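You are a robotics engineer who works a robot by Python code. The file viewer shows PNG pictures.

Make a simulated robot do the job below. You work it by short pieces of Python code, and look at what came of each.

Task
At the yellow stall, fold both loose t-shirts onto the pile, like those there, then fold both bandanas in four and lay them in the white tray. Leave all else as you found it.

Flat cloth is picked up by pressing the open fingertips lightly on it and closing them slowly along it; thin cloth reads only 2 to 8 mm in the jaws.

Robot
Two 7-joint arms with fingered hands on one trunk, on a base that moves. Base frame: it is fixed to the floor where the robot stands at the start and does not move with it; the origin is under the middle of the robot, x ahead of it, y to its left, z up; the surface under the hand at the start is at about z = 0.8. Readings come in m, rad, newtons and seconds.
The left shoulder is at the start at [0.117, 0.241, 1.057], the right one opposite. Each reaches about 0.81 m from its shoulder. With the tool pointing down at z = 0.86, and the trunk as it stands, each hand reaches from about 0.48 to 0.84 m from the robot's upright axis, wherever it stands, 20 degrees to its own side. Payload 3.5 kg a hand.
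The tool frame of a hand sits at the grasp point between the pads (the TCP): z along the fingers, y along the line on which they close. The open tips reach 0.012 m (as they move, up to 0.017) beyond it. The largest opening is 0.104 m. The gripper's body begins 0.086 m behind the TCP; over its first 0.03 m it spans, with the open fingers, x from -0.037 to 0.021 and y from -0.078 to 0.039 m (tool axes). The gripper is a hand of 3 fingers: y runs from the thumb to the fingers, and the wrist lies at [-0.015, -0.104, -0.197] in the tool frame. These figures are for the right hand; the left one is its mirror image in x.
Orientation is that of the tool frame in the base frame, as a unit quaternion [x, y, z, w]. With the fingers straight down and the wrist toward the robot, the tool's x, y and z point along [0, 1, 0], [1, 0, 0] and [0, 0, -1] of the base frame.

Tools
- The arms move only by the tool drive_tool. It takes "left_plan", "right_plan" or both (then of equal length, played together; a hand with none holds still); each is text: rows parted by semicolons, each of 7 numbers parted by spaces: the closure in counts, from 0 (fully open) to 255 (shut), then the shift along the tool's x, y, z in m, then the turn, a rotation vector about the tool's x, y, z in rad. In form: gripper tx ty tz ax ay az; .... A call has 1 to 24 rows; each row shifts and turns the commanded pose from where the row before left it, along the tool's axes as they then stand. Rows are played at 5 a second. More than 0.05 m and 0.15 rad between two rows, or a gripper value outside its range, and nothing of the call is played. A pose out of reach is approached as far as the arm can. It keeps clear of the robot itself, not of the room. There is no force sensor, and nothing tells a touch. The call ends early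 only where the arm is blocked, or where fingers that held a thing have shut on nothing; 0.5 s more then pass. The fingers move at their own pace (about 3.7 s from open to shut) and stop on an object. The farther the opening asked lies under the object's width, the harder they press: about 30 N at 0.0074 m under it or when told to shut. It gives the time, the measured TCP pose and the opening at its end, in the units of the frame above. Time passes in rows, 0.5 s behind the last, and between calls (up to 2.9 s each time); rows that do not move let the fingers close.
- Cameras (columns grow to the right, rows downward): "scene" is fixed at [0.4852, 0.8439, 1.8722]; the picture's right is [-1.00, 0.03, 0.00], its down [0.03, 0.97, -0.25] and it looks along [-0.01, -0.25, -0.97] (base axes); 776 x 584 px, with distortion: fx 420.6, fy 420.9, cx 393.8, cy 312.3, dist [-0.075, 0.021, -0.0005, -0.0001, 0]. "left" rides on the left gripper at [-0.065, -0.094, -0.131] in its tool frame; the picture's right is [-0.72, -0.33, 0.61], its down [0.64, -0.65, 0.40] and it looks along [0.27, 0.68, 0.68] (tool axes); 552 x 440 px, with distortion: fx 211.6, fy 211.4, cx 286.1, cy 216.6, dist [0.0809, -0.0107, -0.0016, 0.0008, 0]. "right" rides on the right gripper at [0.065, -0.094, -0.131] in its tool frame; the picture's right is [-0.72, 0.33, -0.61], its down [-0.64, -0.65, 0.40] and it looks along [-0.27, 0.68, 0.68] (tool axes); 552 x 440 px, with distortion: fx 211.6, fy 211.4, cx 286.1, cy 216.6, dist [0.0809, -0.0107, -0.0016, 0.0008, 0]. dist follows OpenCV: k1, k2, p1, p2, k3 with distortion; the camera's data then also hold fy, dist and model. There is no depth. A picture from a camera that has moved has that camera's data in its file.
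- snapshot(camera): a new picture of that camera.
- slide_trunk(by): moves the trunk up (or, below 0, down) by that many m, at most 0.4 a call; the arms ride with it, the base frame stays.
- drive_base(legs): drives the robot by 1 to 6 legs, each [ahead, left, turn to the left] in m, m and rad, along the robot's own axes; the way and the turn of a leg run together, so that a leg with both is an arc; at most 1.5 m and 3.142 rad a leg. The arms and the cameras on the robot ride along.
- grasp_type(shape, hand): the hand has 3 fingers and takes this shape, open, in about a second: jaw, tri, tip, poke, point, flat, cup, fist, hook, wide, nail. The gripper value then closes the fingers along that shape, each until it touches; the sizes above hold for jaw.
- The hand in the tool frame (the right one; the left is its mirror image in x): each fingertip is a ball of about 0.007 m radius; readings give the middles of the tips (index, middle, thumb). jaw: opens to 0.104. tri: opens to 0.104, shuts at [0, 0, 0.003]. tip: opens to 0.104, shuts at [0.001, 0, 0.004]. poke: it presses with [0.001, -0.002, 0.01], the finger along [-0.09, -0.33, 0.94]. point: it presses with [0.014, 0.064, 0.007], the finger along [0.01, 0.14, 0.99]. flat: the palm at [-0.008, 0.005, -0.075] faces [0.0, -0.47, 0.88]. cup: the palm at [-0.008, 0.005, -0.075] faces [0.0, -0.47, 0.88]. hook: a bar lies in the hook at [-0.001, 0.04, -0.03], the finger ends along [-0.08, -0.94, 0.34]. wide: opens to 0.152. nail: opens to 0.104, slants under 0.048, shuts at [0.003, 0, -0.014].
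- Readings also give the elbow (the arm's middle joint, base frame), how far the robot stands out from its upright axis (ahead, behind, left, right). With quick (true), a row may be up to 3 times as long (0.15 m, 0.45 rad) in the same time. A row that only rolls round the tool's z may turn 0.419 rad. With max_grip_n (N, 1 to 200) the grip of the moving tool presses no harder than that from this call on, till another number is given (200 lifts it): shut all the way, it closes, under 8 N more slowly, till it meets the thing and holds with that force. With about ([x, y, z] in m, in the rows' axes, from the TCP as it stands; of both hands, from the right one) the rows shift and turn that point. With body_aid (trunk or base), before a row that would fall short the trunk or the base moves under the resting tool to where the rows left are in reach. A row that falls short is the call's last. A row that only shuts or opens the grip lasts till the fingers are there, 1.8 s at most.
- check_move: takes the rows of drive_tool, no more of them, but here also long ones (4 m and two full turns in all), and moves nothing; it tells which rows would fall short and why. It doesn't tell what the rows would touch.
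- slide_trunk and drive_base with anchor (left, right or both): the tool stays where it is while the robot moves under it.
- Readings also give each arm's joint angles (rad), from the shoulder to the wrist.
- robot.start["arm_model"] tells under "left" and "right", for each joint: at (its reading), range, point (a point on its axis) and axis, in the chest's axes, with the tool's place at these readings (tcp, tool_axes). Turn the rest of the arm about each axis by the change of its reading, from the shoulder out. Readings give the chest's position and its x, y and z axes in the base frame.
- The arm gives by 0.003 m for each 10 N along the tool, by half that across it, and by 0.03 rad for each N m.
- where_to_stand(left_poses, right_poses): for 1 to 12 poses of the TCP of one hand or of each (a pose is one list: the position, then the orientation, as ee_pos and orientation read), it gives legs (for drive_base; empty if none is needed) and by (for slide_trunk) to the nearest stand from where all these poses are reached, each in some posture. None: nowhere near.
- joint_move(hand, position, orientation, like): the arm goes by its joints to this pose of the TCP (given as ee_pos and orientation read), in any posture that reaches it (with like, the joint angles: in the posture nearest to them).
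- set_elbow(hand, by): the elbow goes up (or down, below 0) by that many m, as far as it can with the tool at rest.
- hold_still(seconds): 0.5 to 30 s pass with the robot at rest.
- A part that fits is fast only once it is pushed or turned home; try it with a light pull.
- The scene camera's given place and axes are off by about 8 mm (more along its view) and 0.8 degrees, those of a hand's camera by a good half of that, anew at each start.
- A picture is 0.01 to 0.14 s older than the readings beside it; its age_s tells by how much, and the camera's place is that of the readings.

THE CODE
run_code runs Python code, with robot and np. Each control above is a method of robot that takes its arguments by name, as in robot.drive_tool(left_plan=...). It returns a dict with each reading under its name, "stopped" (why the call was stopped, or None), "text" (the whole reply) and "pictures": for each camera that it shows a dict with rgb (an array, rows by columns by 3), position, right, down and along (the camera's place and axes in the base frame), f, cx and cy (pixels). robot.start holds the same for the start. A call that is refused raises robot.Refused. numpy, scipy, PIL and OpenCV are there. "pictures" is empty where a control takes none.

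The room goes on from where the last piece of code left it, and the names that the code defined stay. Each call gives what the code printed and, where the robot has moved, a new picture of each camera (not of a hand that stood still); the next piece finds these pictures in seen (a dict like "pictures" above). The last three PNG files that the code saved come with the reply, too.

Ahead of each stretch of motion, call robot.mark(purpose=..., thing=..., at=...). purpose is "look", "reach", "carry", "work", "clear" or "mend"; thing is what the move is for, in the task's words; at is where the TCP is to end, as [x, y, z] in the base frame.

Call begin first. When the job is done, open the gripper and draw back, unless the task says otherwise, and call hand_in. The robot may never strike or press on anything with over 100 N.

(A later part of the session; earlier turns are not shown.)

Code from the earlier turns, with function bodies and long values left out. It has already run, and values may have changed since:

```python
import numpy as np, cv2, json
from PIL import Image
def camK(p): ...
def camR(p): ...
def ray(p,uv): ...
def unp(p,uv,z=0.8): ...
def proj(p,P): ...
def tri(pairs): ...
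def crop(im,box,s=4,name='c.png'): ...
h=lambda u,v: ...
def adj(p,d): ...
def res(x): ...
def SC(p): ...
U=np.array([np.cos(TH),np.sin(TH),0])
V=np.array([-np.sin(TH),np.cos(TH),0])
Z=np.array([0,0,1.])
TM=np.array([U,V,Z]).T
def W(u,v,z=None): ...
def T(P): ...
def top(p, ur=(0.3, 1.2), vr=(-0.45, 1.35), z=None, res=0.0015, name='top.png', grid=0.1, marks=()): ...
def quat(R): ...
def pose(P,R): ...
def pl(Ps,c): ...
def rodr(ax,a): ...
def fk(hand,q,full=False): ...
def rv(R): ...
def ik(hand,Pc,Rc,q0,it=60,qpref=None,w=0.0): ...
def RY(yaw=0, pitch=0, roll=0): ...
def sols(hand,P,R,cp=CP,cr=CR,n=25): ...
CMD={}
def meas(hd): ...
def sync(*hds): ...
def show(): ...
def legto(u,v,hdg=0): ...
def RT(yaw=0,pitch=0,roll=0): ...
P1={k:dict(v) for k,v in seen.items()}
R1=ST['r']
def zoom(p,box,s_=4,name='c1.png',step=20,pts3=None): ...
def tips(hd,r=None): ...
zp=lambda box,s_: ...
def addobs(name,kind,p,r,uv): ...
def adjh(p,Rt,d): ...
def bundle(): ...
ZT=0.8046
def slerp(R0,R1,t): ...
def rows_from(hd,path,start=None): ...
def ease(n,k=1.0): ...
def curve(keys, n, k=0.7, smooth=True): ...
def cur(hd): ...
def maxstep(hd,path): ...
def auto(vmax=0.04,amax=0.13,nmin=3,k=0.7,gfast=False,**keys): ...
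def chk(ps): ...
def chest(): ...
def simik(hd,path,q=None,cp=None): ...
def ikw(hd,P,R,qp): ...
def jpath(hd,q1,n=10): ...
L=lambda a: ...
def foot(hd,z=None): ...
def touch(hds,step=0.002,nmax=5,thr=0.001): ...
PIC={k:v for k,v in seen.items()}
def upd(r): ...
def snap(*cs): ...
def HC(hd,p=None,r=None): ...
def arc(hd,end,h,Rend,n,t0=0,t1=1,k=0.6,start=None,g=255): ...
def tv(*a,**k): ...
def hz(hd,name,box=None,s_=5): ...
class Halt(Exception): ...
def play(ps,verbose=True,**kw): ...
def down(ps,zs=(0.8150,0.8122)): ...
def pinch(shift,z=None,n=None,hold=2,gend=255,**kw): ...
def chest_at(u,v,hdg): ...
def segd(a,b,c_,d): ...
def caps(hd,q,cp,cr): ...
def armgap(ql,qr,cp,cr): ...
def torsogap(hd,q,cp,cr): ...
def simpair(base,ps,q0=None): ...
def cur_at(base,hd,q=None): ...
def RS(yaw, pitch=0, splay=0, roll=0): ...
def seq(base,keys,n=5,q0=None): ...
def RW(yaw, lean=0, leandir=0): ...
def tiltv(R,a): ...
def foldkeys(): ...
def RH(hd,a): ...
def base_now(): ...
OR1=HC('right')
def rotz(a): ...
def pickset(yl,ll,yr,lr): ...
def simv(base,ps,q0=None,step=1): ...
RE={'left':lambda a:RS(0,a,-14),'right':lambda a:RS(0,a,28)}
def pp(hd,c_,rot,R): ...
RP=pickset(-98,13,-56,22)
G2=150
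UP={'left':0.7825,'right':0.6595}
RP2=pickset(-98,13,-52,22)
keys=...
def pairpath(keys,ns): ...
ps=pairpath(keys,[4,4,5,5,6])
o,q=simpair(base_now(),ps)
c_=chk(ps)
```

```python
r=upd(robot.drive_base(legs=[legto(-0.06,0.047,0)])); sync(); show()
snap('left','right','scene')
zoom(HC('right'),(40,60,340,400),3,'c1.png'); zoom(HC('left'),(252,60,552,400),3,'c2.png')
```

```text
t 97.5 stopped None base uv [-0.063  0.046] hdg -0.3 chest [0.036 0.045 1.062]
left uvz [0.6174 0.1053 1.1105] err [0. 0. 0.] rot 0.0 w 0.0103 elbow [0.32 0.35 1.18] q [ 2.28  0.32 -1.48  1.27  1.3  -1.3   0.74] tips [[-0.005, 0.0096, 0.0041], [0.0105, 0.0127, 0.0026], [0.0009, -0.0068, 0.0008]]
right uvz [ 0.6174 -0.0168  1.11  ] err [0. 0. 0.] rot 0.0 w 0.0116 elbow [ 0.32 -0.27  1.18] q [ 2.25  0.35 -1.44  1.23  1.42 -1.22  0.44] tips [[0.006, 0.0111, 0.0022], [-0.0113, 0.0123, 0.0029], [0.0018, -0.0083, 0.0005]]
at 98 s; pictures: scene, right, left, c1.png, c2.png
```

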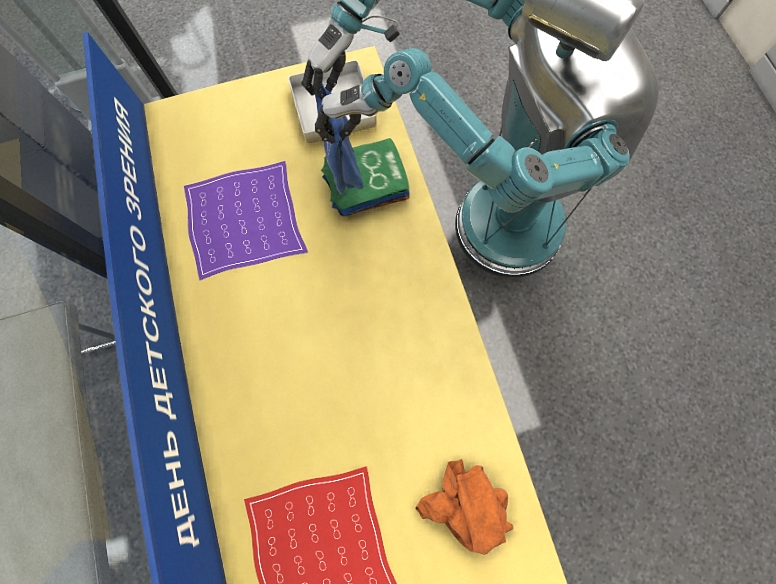

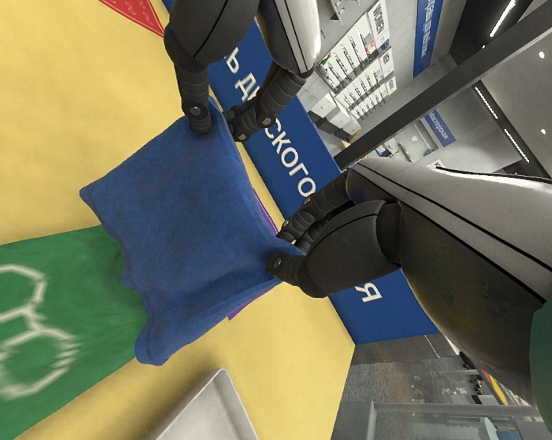

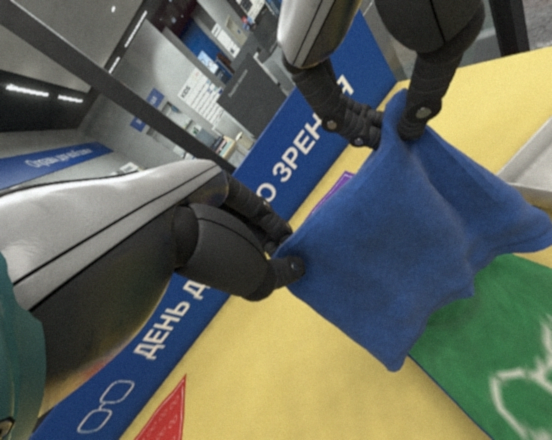

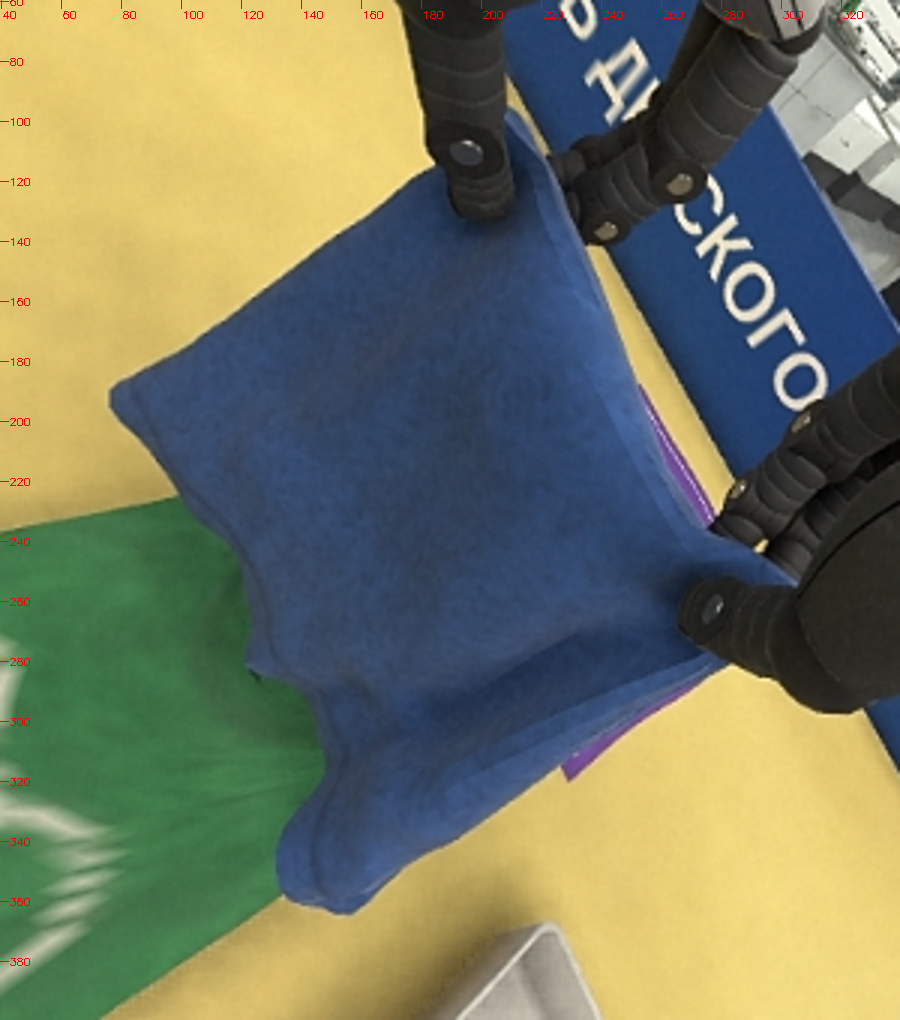

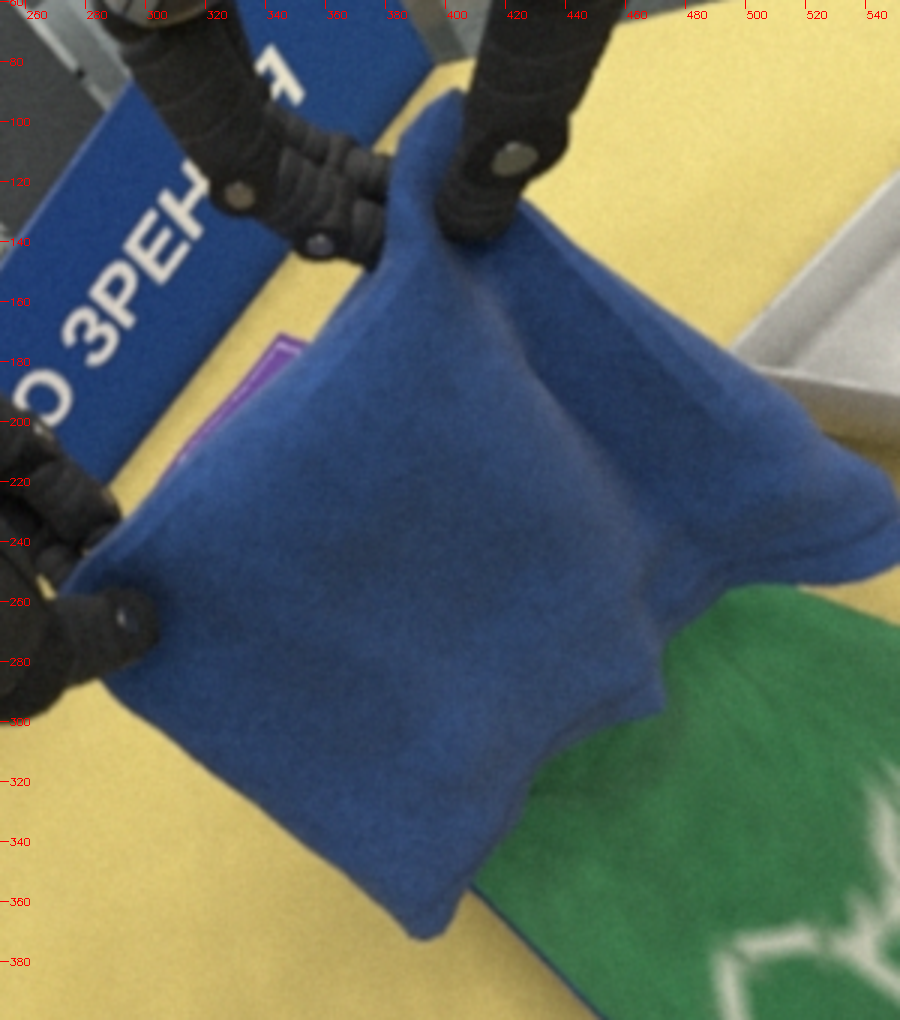

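```python
a=zp((40,60),3);b=zp((252,60),3)
for n_,(pa,pb) in dict(hemL=(a(110,398),b(425,940)),mid=(a(248,668),b(663,710)),hemR=(a(285,890),b(900,540))).items():
    X,e=tri([(HC('right'),pa),(HC('left'),pb)]);print(n_,T(X).round(3),np.round(e,4))
zoom(SC(PIC['scene']),(280,60,430,230),6,'c1.png',pts3=[W(0.617,0.047,z_) for z_ in(1.11,1.0,0.95,0.9)]+[W(0.617,0.13,z_) for z_ in(1.11,1.0,0.95,0.9)])
```

```text
hemL [0.584 0.149 0.937] [0.0016 0.0016]
mid [0.579 0.038 0.945] [0.0004 0.0004]
hemR [ 0.56  -0.029  0.967] [0.0019 0.0019]
at 98 s; pictures: c1.png
```

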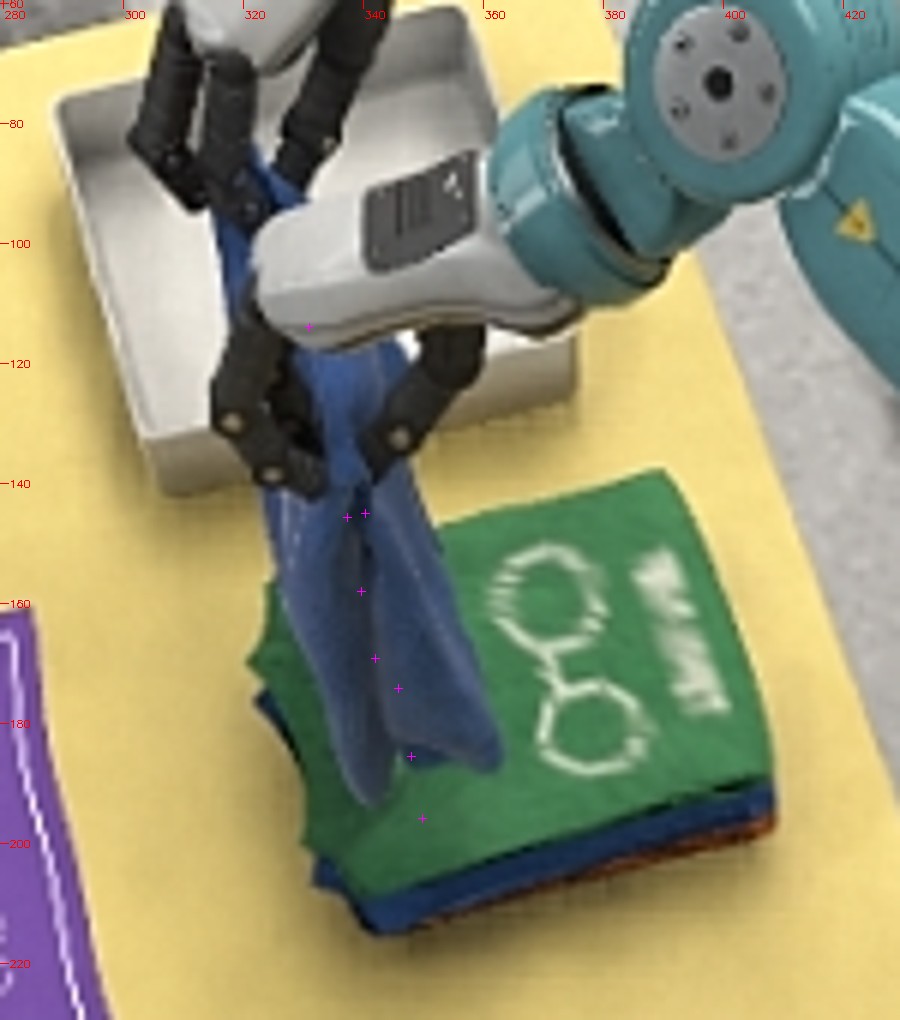

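```python
vc=0.045
keys={hd:[pp(hd,W(0.705,vc,1.085),90,RE[hd](16)),pp(hd,W(0.728,vc,1.028),90,RE[hd](18)),pp(hd,W(0.61,vc,1.002),90,RE[hd](22)),pp(hd,W(0.54,vc,0.955),90,RE[hd](25)),pp(hd,W(0.485,vc,0.905),90,RE[hd](28))] for hd in UP}
ps=pairpath(keys,[4,4,6,5,5])
o,q=simpair(base_now(),ps); c_=chk(ps);print(o,c_,[maxstep(hd,ps[hd]) for hd in ps])
if 'short' not in c_ and o['gap']>0.015:
    r=play(ps); tv((0.38,0.75),(-0.15,0.25),0.0005,z=0.875)
```

```text
{'eL': 0.0, 'eR': 0.0001, 'gap': 0.029, 'low': 0.143, 'mar': 0.2, 'tg': 0.118, 'dq': 0.19} every row is in reach [(np.float64(0.029083446815328033), np.float64(0.01656028094698843)), (np.float64(0.029073329499073968), np.float64(0.01688492367171734))]
t 103.9 stopped None base uv [-0.063  0.046] hdg -0.3 chest [0.036 0.045 1.062]
left uvz [0.4851 0.1055 0.9051] err [ 0.1 -1.   0.1] rot 0.4 w 0.0103 elbow [0.33 0.42 1.08] q [ 1.95  0.56 -1.76  2.31  0.41 -1.51  1.6 ] tips [[-0.0055, 0.0105, 0.0032], [0.0105, 0.0127, 0.0026], [0.0009, -0.0068, 0.0008]]
right uvz [ 0.4842 -0.0167  0.9052] err [-0.8 -0.2  0.2] rot 0.4 w 0.0116 elbow [ 0.31 -0.36  1.07] q [ 1.9   0.66 -1.69  2.31  0.44 -1.31  1.3 ] tips [[0.006, 0.0111, 0.0022], [-0.0113, 0.0123, 0.0029], [0.0025, -0.007, 0.0017]]
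at 104 s; pictures: scene, right, left, top.png
```

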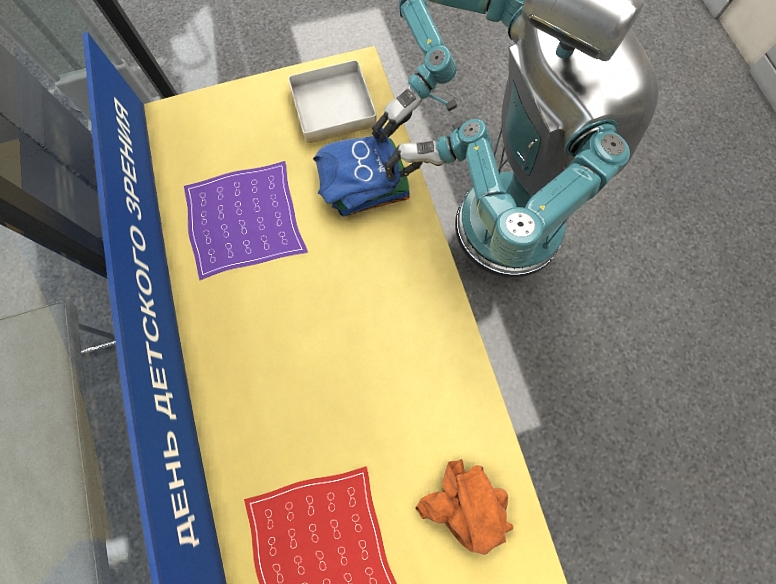

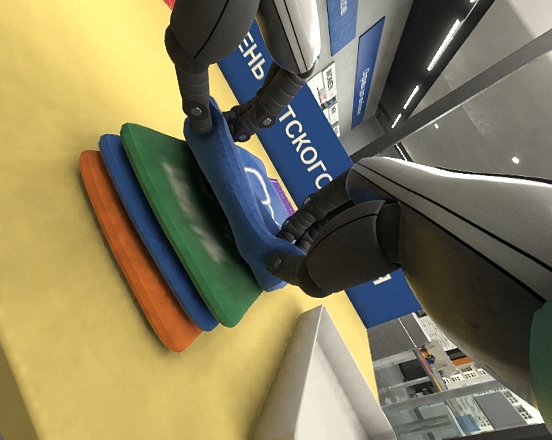

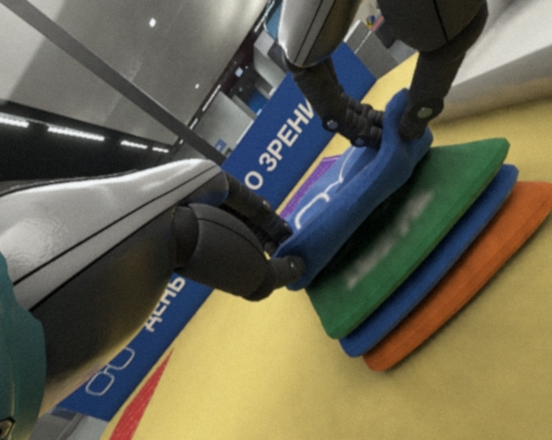

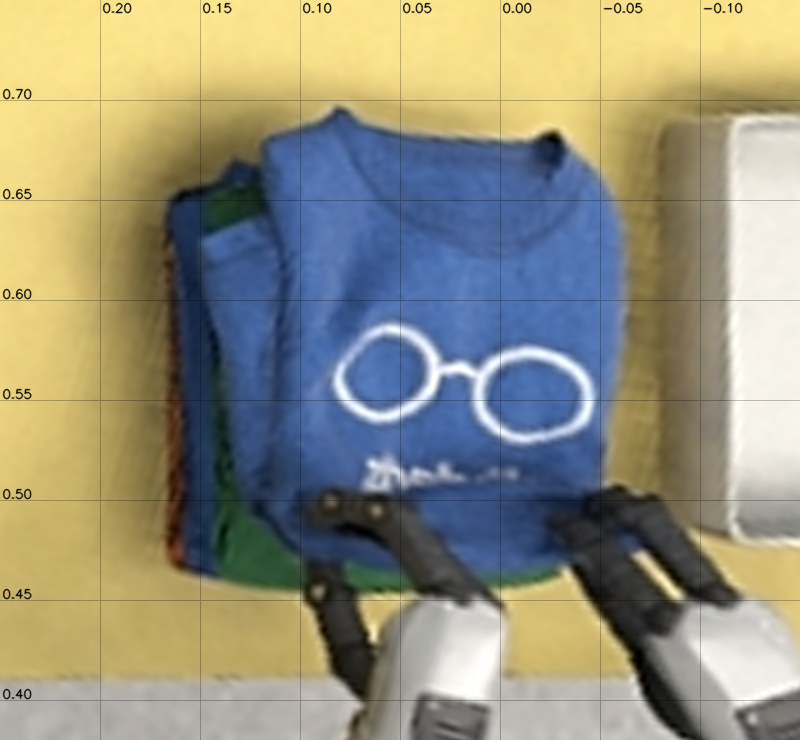

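```python
keys={hd:[pp(hd,W(0.462,0.046,0.884),90,RE[hd](28))] for hd in UP}
ps=pairpath(keys,[4])
r=play(ps,verbose=False)
robot.mark(purpose='clear',thing='blue t-shirt',at=L(W(0.43,0.108,0.96)))
ps={}
for hd in UP:
    P,R=CMD[hd]; p=[]
    for i in range(1,7): p.append((P+R[:,1]*0.0006*i-U*0.0005*i,R,255-17*i))
    Pe=p[-1][0]
    p+=curve([p[-1],(Pe-U*0.022+Z*0.012,R,150),(Pe-U*0.03+Z*0.06,RE[hd](14),150),(Pe-U*0.02+Z*0.10,RE[hd](5),150)],9,k=0.5)
    ps[hd]=p
o,q=simpair(base_now(),ps); c_=chk(ps);print(o,c_,[maxstep(hd,ps[hd]) for hd in ps])
if 'short' not in c_ and o['gap']>0.015:
    r=play(ps); tv((0.38,0.75),(-0.15,0.25),0.0005,z=0.88)
```

```text
{'eL': 0.0, 'eR': 0.0, 'gap': 0.027, 'low': 0.122, 'mar': 0.06, 'tg': 0.075, 'dq': 0.16} every row is in reach [(np.float64(0.01472002828061994), np.float64(0.06904826460064065)), (np.float64(0.01472002828061983), np.float64(0.06904826460064384))]
t 110.2 stopped None base uv [-0.063  0.046] hdg -0.3 chest [0.036 0.045 1.062]
left uvz [0.4426 0.1067 0.9858] err [0.6 0.  0.2] rot 0.2 w 0.0412 elbow [0.31 0.42 1.13] q [ 2.12  0.57 -1.43  2.15  1.21 -1.54  1.34] tips [[-0.0065, 0.0278, 0.0043], [0.0115, 0.0276, 0.0041], [0.0016, -0.0289, 0.0033]]
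right uvz [ 0.4421 -0.0136  0.9862] err [0.3 0.2 0.7] rot 0.1 w 0.0414 elbow [ 0.31 -0.35  1.13] q [ 2.09  0.63 -1.41  2.13  1.26 -1.38  1.06] tips [[0.0063, 0.029, 0.0035], [-0.0105, 0.0282, 0.0041], [-0.0016, -0.0286, 0.0033]]
at 110 s; pictures: scene, right, left, top.png
```

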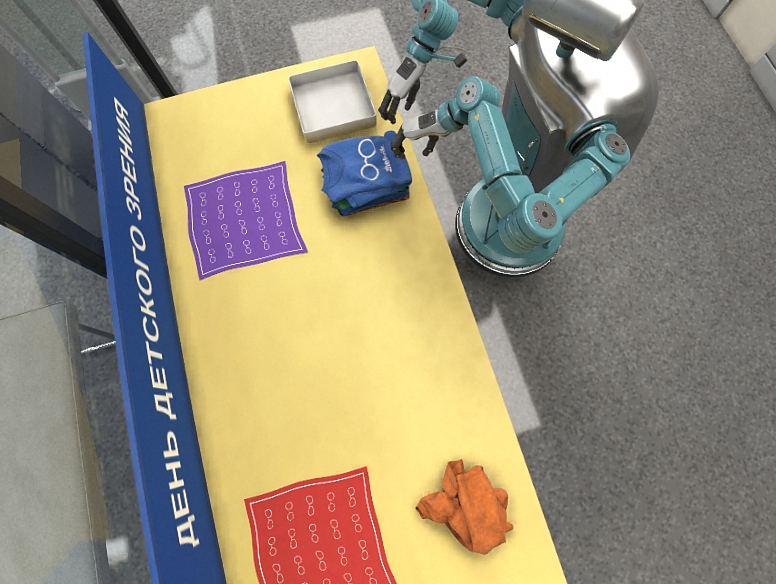

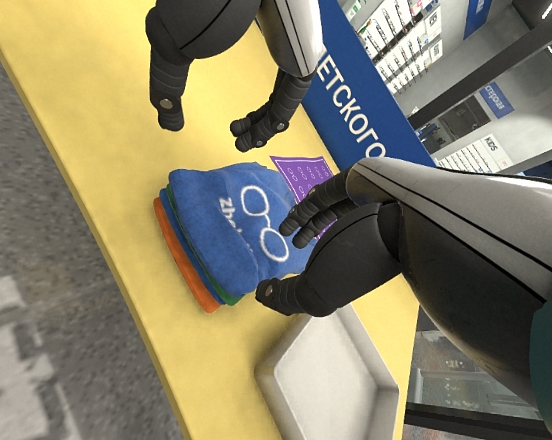

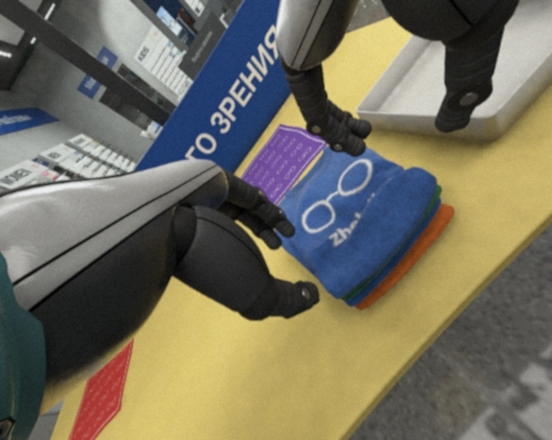

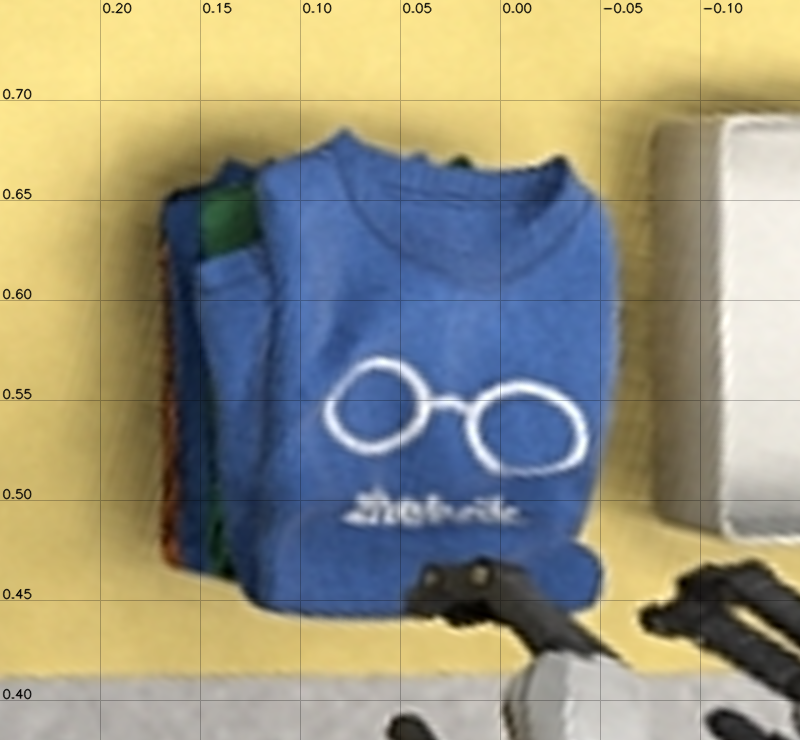

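```python
snap('left','right','scene'); PB={k:(SC(PIC[k]) if k=='scene' else HC(k)) for k in PIC}
zoom(PB['right'],(140,140,330,330),5,'c1.png'); zoom(PB['left'],(270,130,470,320),5,'c2.png'); zoom(PB['scene'],(305,115,425,230),8,'c3.png')
```

```text
at 110 s; pictures: c1.png, c2.png, c3.png
```

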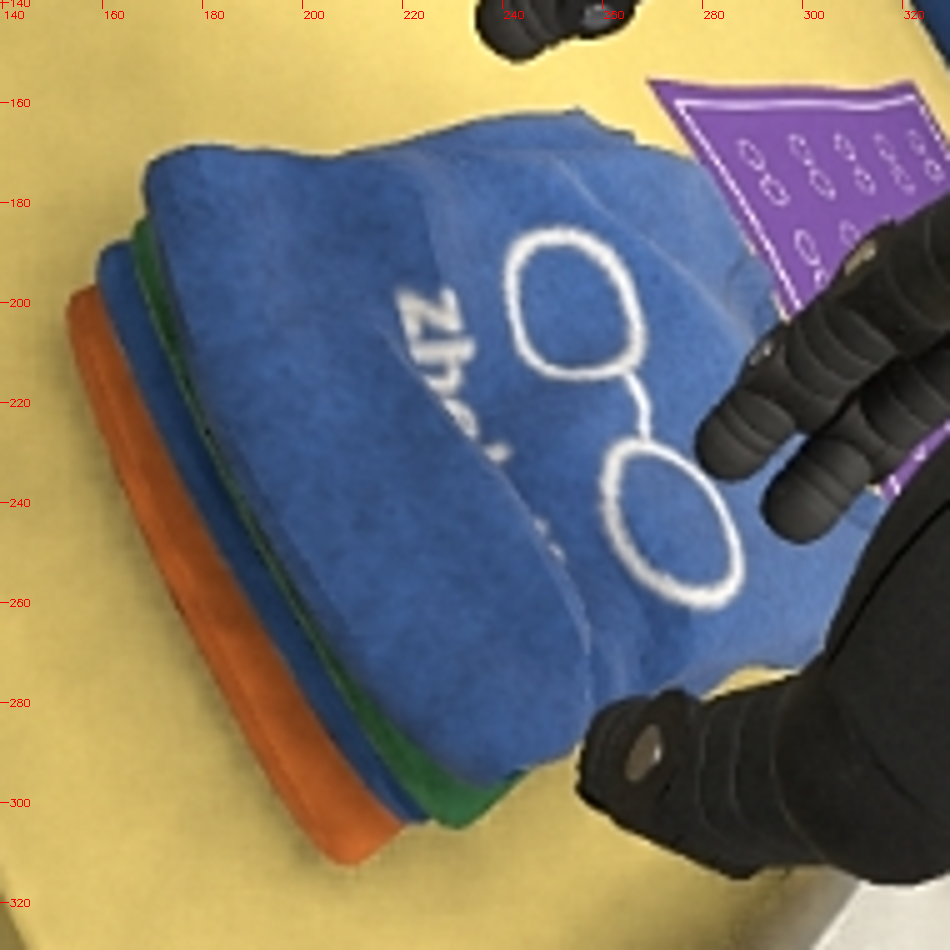

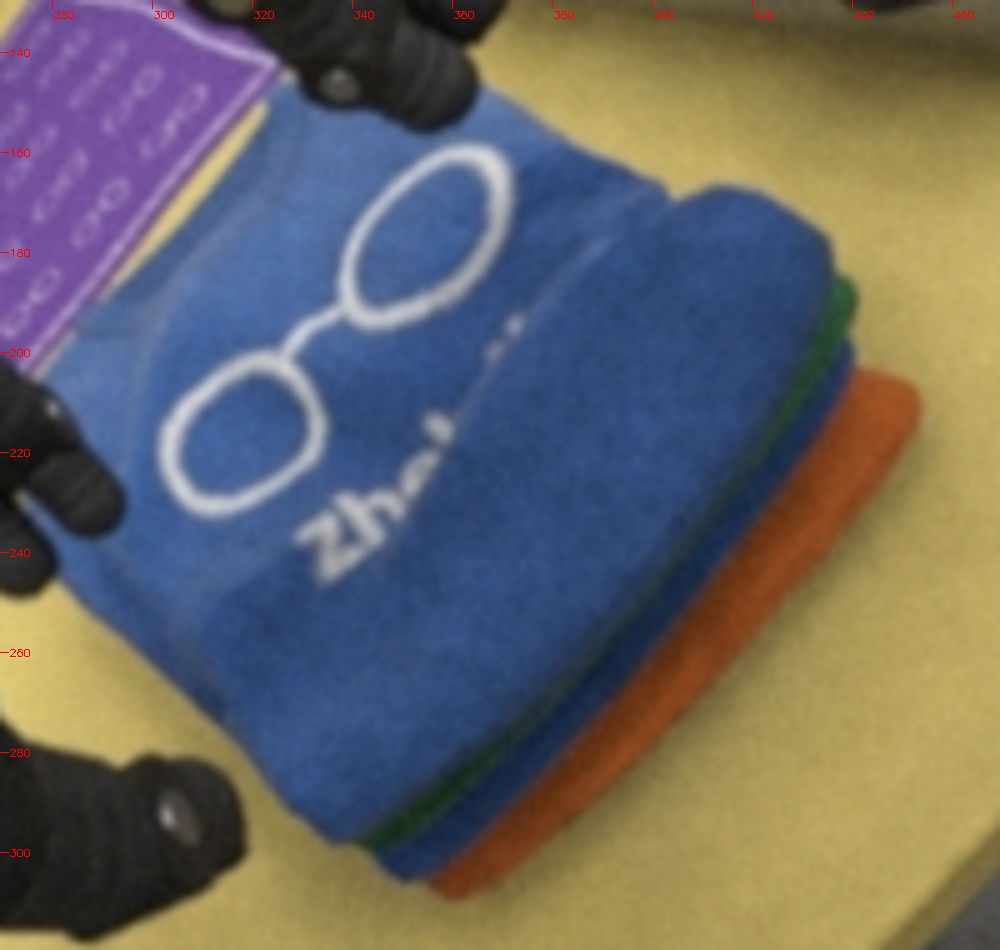

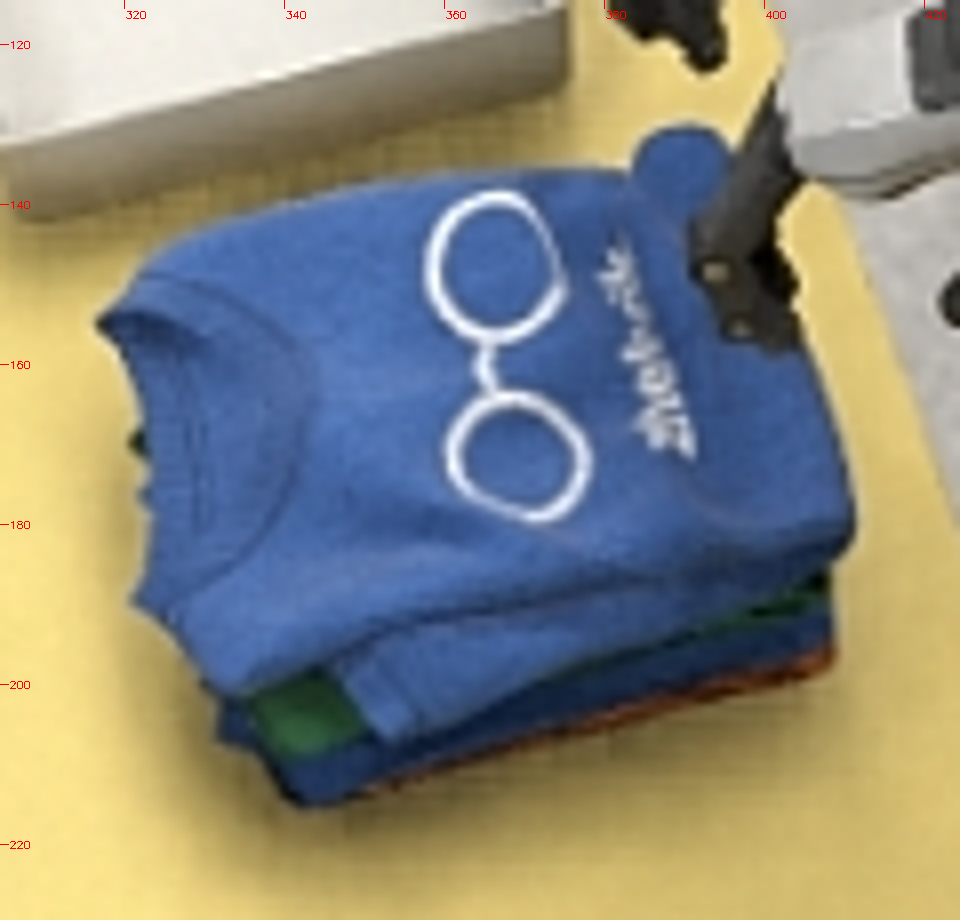

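```python
a=zp((140,140),5);b=zp((270,130),5);c=zp((305,115),8)
for n_,(pa,pb,pc) in dict(bridgeL=(a(628,374),b(285,360),c(492,397)),bridgeR=(a(643,443),b(345,305),c(488,338)),z=(a(425,305),b(322,550),c(672,445)),foldL=(a(165,165),b(335,835),c(845,545)),foldR=(a(490,770),b(800,225),c(700,135))).items():
    X,e=tri([(PB['right'],pa),(PB['left'],pb),(PB['scene'],pc)]);print(n_,T(X).round(3),np.round(e,4))
zoom(PB['scene'],(405,445,530,570),8,'c1.png')
zoom(HC('left',P1['left'],R1),(220,155,335,275),8,'c2.png')
tv((0.4,0.75),(0.78,1.12),0.0004,z=0.83,grid=0.05)
```

```text
bridgeL [0.551 0.044 0.892] [0.0001 0.0001 0.    ]
bridgeR [0.546 0.022 0.891] [0.002  0.001  0.0012]
z [0.498 0.079 0.891] [0.0015 0.0007 0.0008]
foldL [0.452 0.127 0.885] [0.0017 0.0018 0.0004]
foldR [ 0.454 -0.032  0.895] [0.0047 0.0024 0.0024]
at 110 s; pictures: c1.png, c2.png, top.png
```

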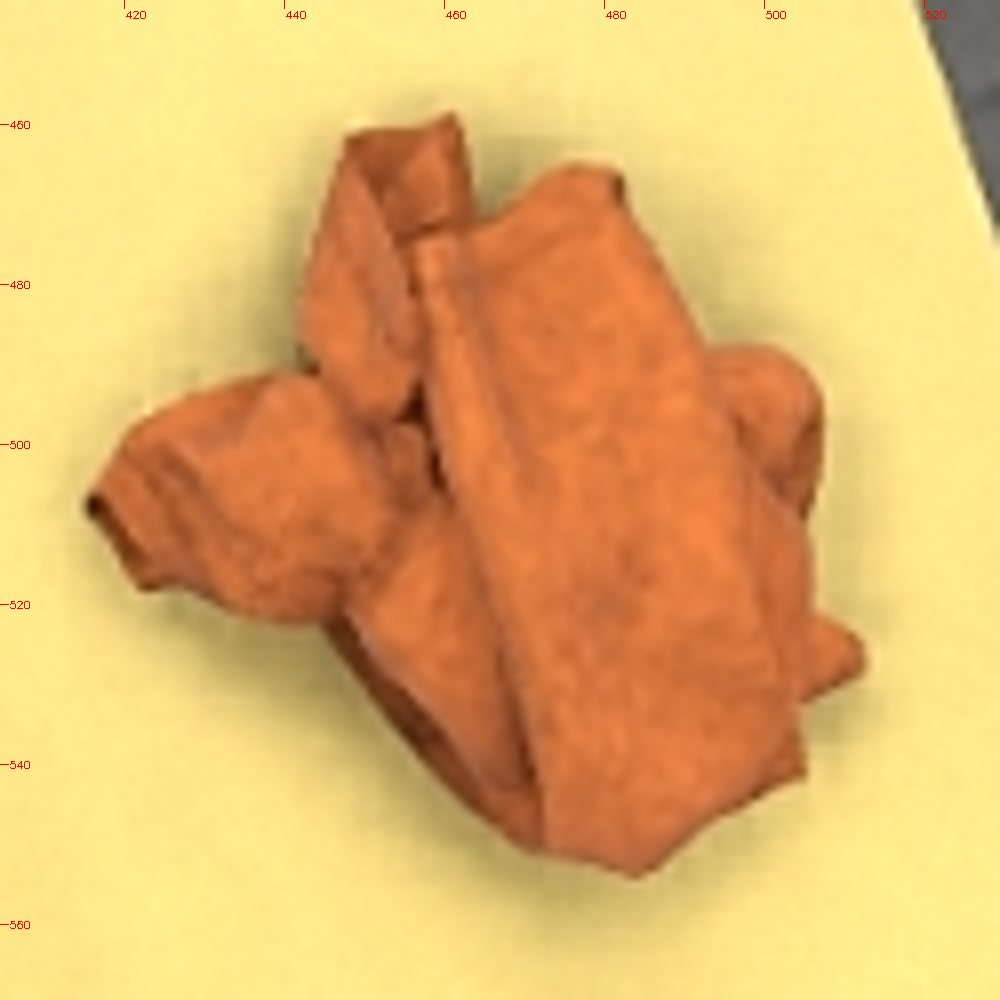

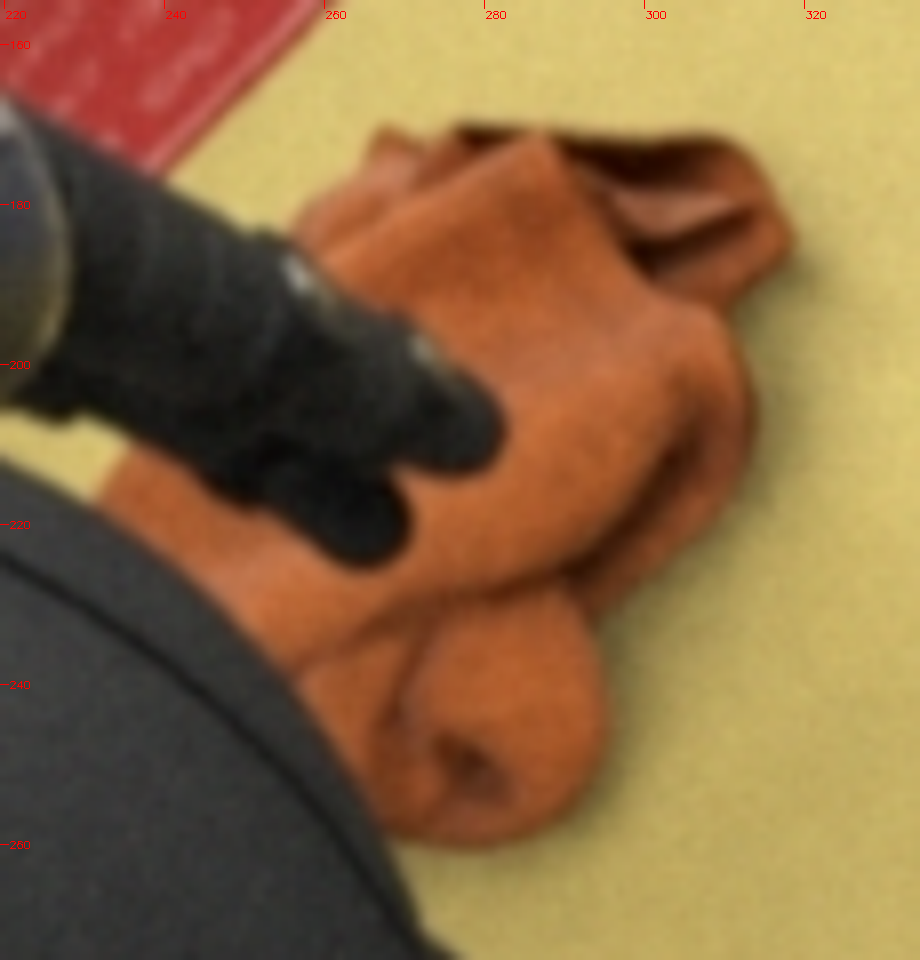

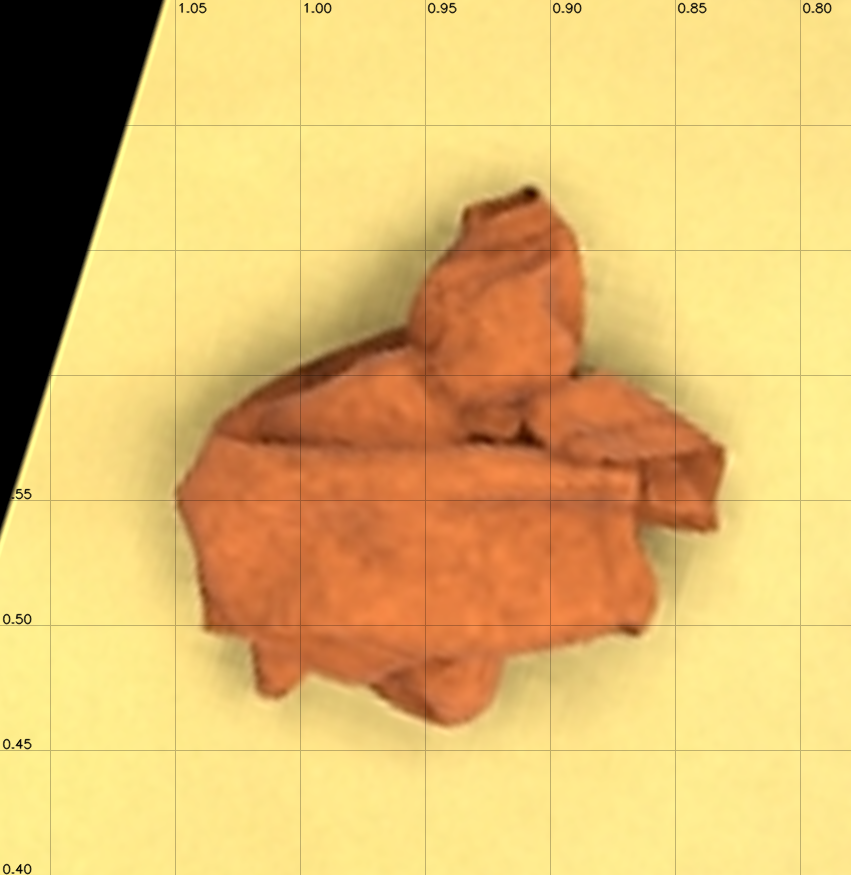

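```python
robot.mark(purpose='reach',thing='orange t-shirt',at=L(W(0.52,0.88,0.86)))
r=upd(robot.drive_base(legs=[legto(-0.03,0.86,0)])); sync(); show()
snap('left','right','scene'); OR2=HC('right'); OL2=HC('left')
zoom(OR2,(100,60,380,340),4,'c1.png'); zoom(OL2,(220,100,500,380),4,'c2.png')
```

```text
t 114.8 stopped None base uv [-0.031  0.854] hdg 0.1 chest [0.065 0.854 1.062]
left uvz [0.4711 0.9182 0.9856] err [0. 0. 0.] rot 0.0 w 0.0412 elbow [0.34 1.23 1.13] q [ 2.12  0.57 -1.43  2.15  1.2  -1.54  1.34] tips [[-0.0065, 0.0278, 0.0043], [0.0115, 0.0276, 0.0041], [0.0016, -0.0289, 0.0033]]
right uvz [0.4716 0.798  0.9861] err [0. 0. 0.] rot 0.0 w 0.0414 elbow [0.34 0.46 1.13] q [ 2.09  0.63 -1.41  2.13  1.26 -1.38  1.06] tips [[0.0063, 0.029, 0.0035], [-0.0105, 0.0282, 0.0041], [-0.0016, -0.0286, 0.0033]]
at 115 s; pictures: scene, right, left, c1.png, c2.png
```

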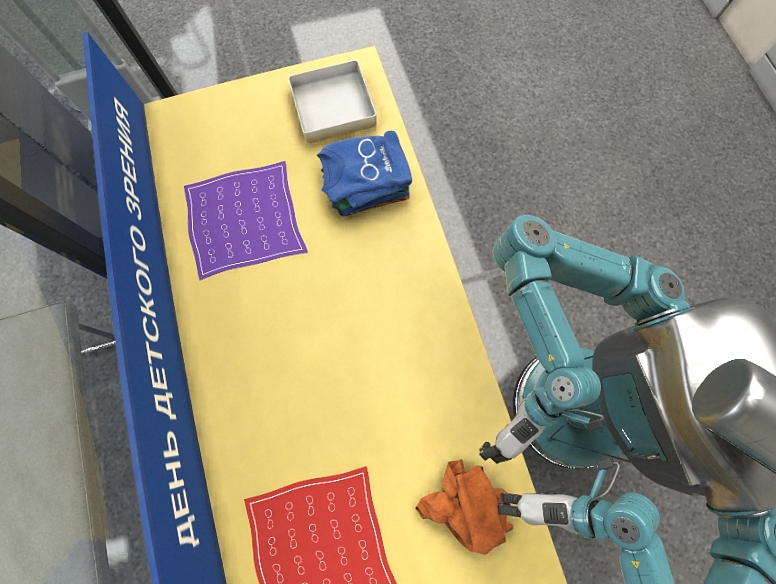

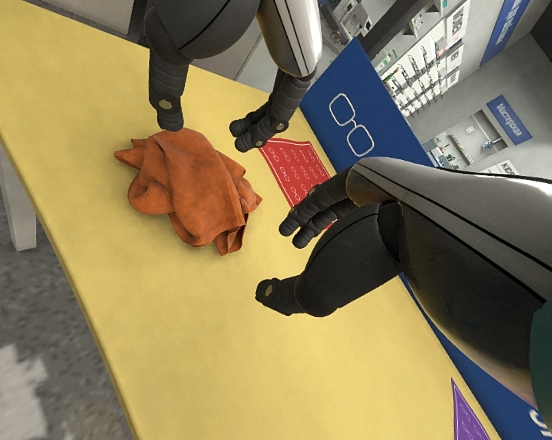

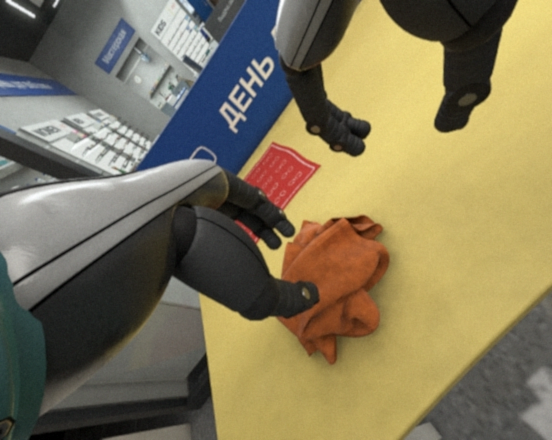

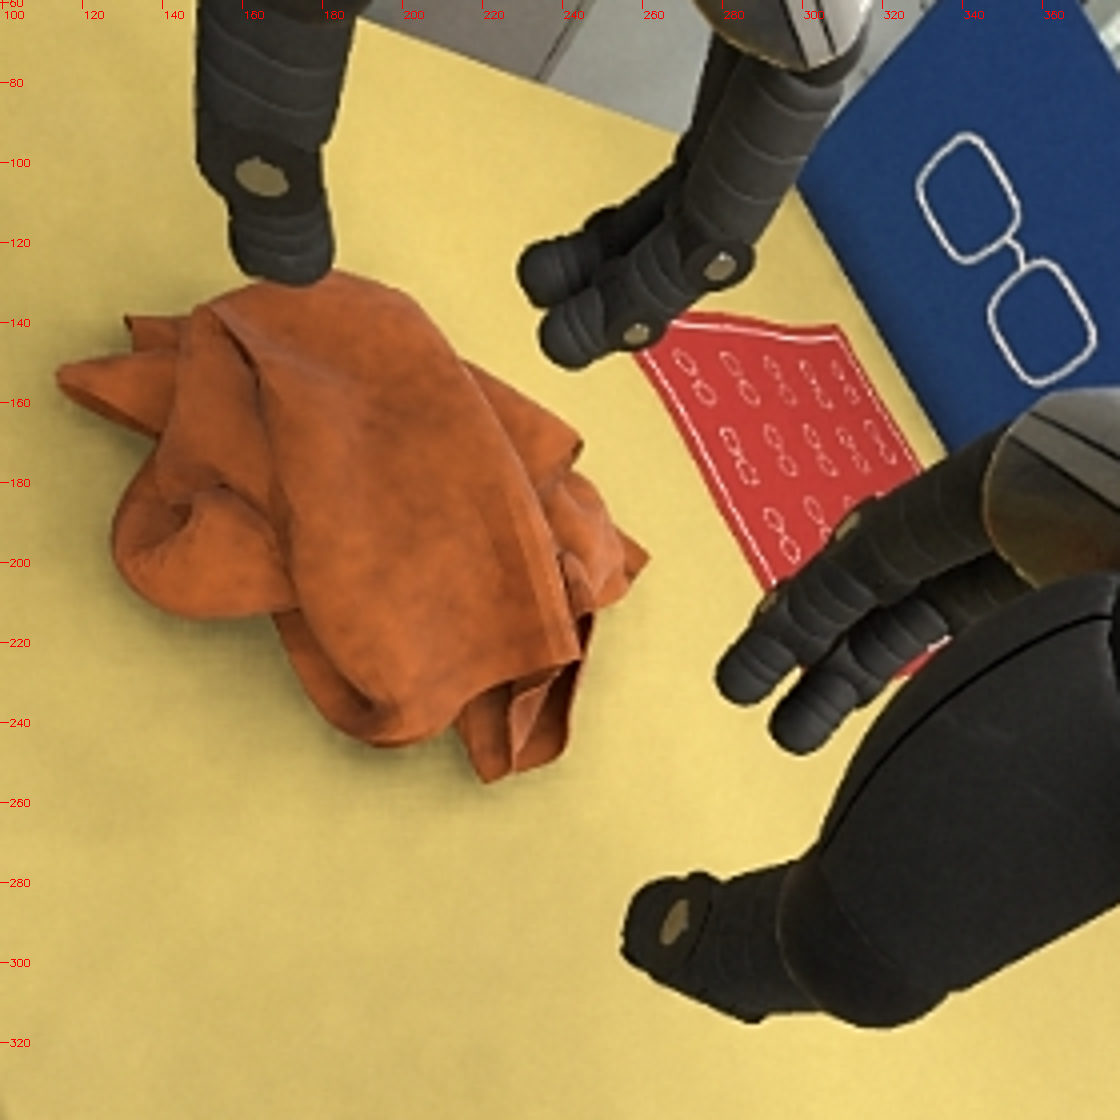

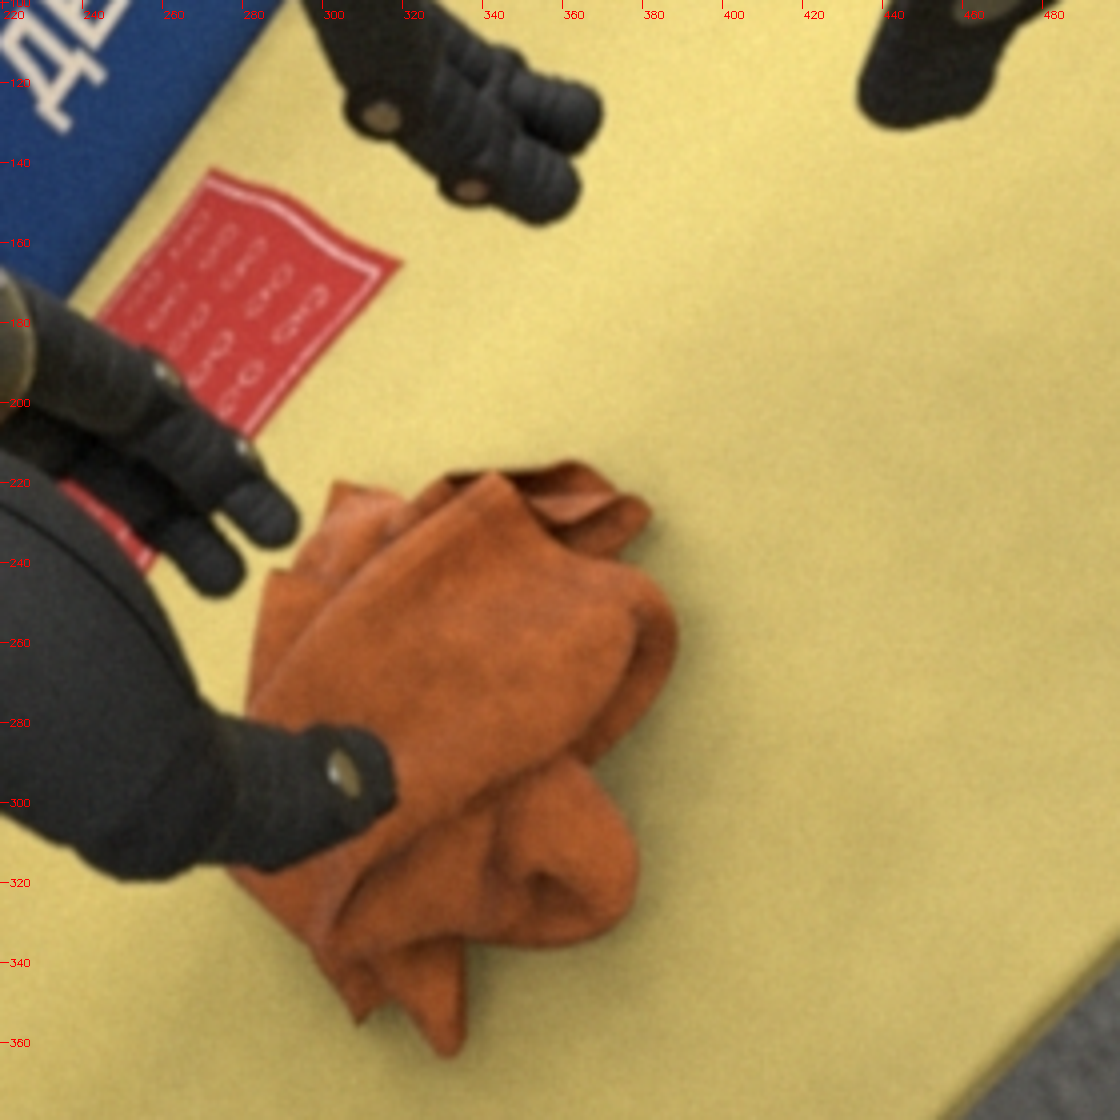

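```python
sO=SC(PIC['scene'])
a1=zp((90,0),5);a2=zp((100,60),4);b2=zp((220,100),4);c=zp((405,445),8)
F={'roll':[(OR1,a1(565,400)),(OR2,a2(578,658)),(OL2,b2(492,474)),(sO,c(430,238))],
'corner':[(OR1,a1(170,225)),(OR2,a2(385,712)),(OL2,b2(636,610)),(sO,c(612,178))],
'corner2':[(OR1,a1(192,292)),(OR2,a2(385,745)),(OL2,b2(676,630))],
'hemmid':[(OR1,a1(495,445)),(OR2,a2(480,690)),(OL2,b2(565,555)),(sO,c(505,215))],
'p1':[(OR1,a1(308,540)),(OR2,a2(490,782)),(OL2,b2(650,512)),(sO,c(455,115))],
'p2':[(OR1,a1(460,678)),(OR2,a2(562,760)),(OL2,b2(575,462)),(sO,c(350,135))],
'sleeve':[(OR1,a1(868,790)),(OR2,a2(650,557)),(OL2,b2(337,480)),(sO,c(90,503))],
'q':[(OR1,a1(872,440)),(OR2,a2(583,443)),(OL2,b2(268,572))],
'spike':[(OR2,a2(56,376)),(OL2,b2(450,1055)),(sO,c(865,660))]}
for k,v in F.items():
    X,e=tri(v);print(k,T(X).round(3),np.round(e,4))
im=OR1['rgb'][20:150,110:270]; I=cv2.resize(im,None,fx=7,fy=7,interpolation=cv2.INTER_LANCZOS4).astype(float)
I=np.clip(I+1.2*(I-cv2.GaussianBlur(I,(0,0),9)),0,255); Image.fromarray((255*(I/255)**0.8).astype(np.uint8)).save('c1.png')
```

```text
roll [0.558 0.859 0.862] [0.0067 0.0019 0.004  0.0013]
corner [0.501 0.866 0.827] [0.009  0.005  0.007  0.0025]
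corner2 [0.502 0.864 0.813] [0.0016 0.0029 0.0021]
hemmid [0.54  0.867 0.832] [0.0091 0.0021 0.0013 0.0068]
p1 [0.537 0.835 0.81 ] [0.0022 0.0009 0.0015 0.0017]
p2 [0.57  0.832 0.812] [0.0043 0.0012 0.0056 0.0024]
sleeve [0.674 0.906 0.817] [0.003  0.001  0.0025 0.0028]
q [0.612 0.946 0.871] [0.0018 0.0011 0.0022]
spike [0.468 1.02  0.809] [0.0009 0.001  0.0005]
at 115 s; pictures: c1.png
```

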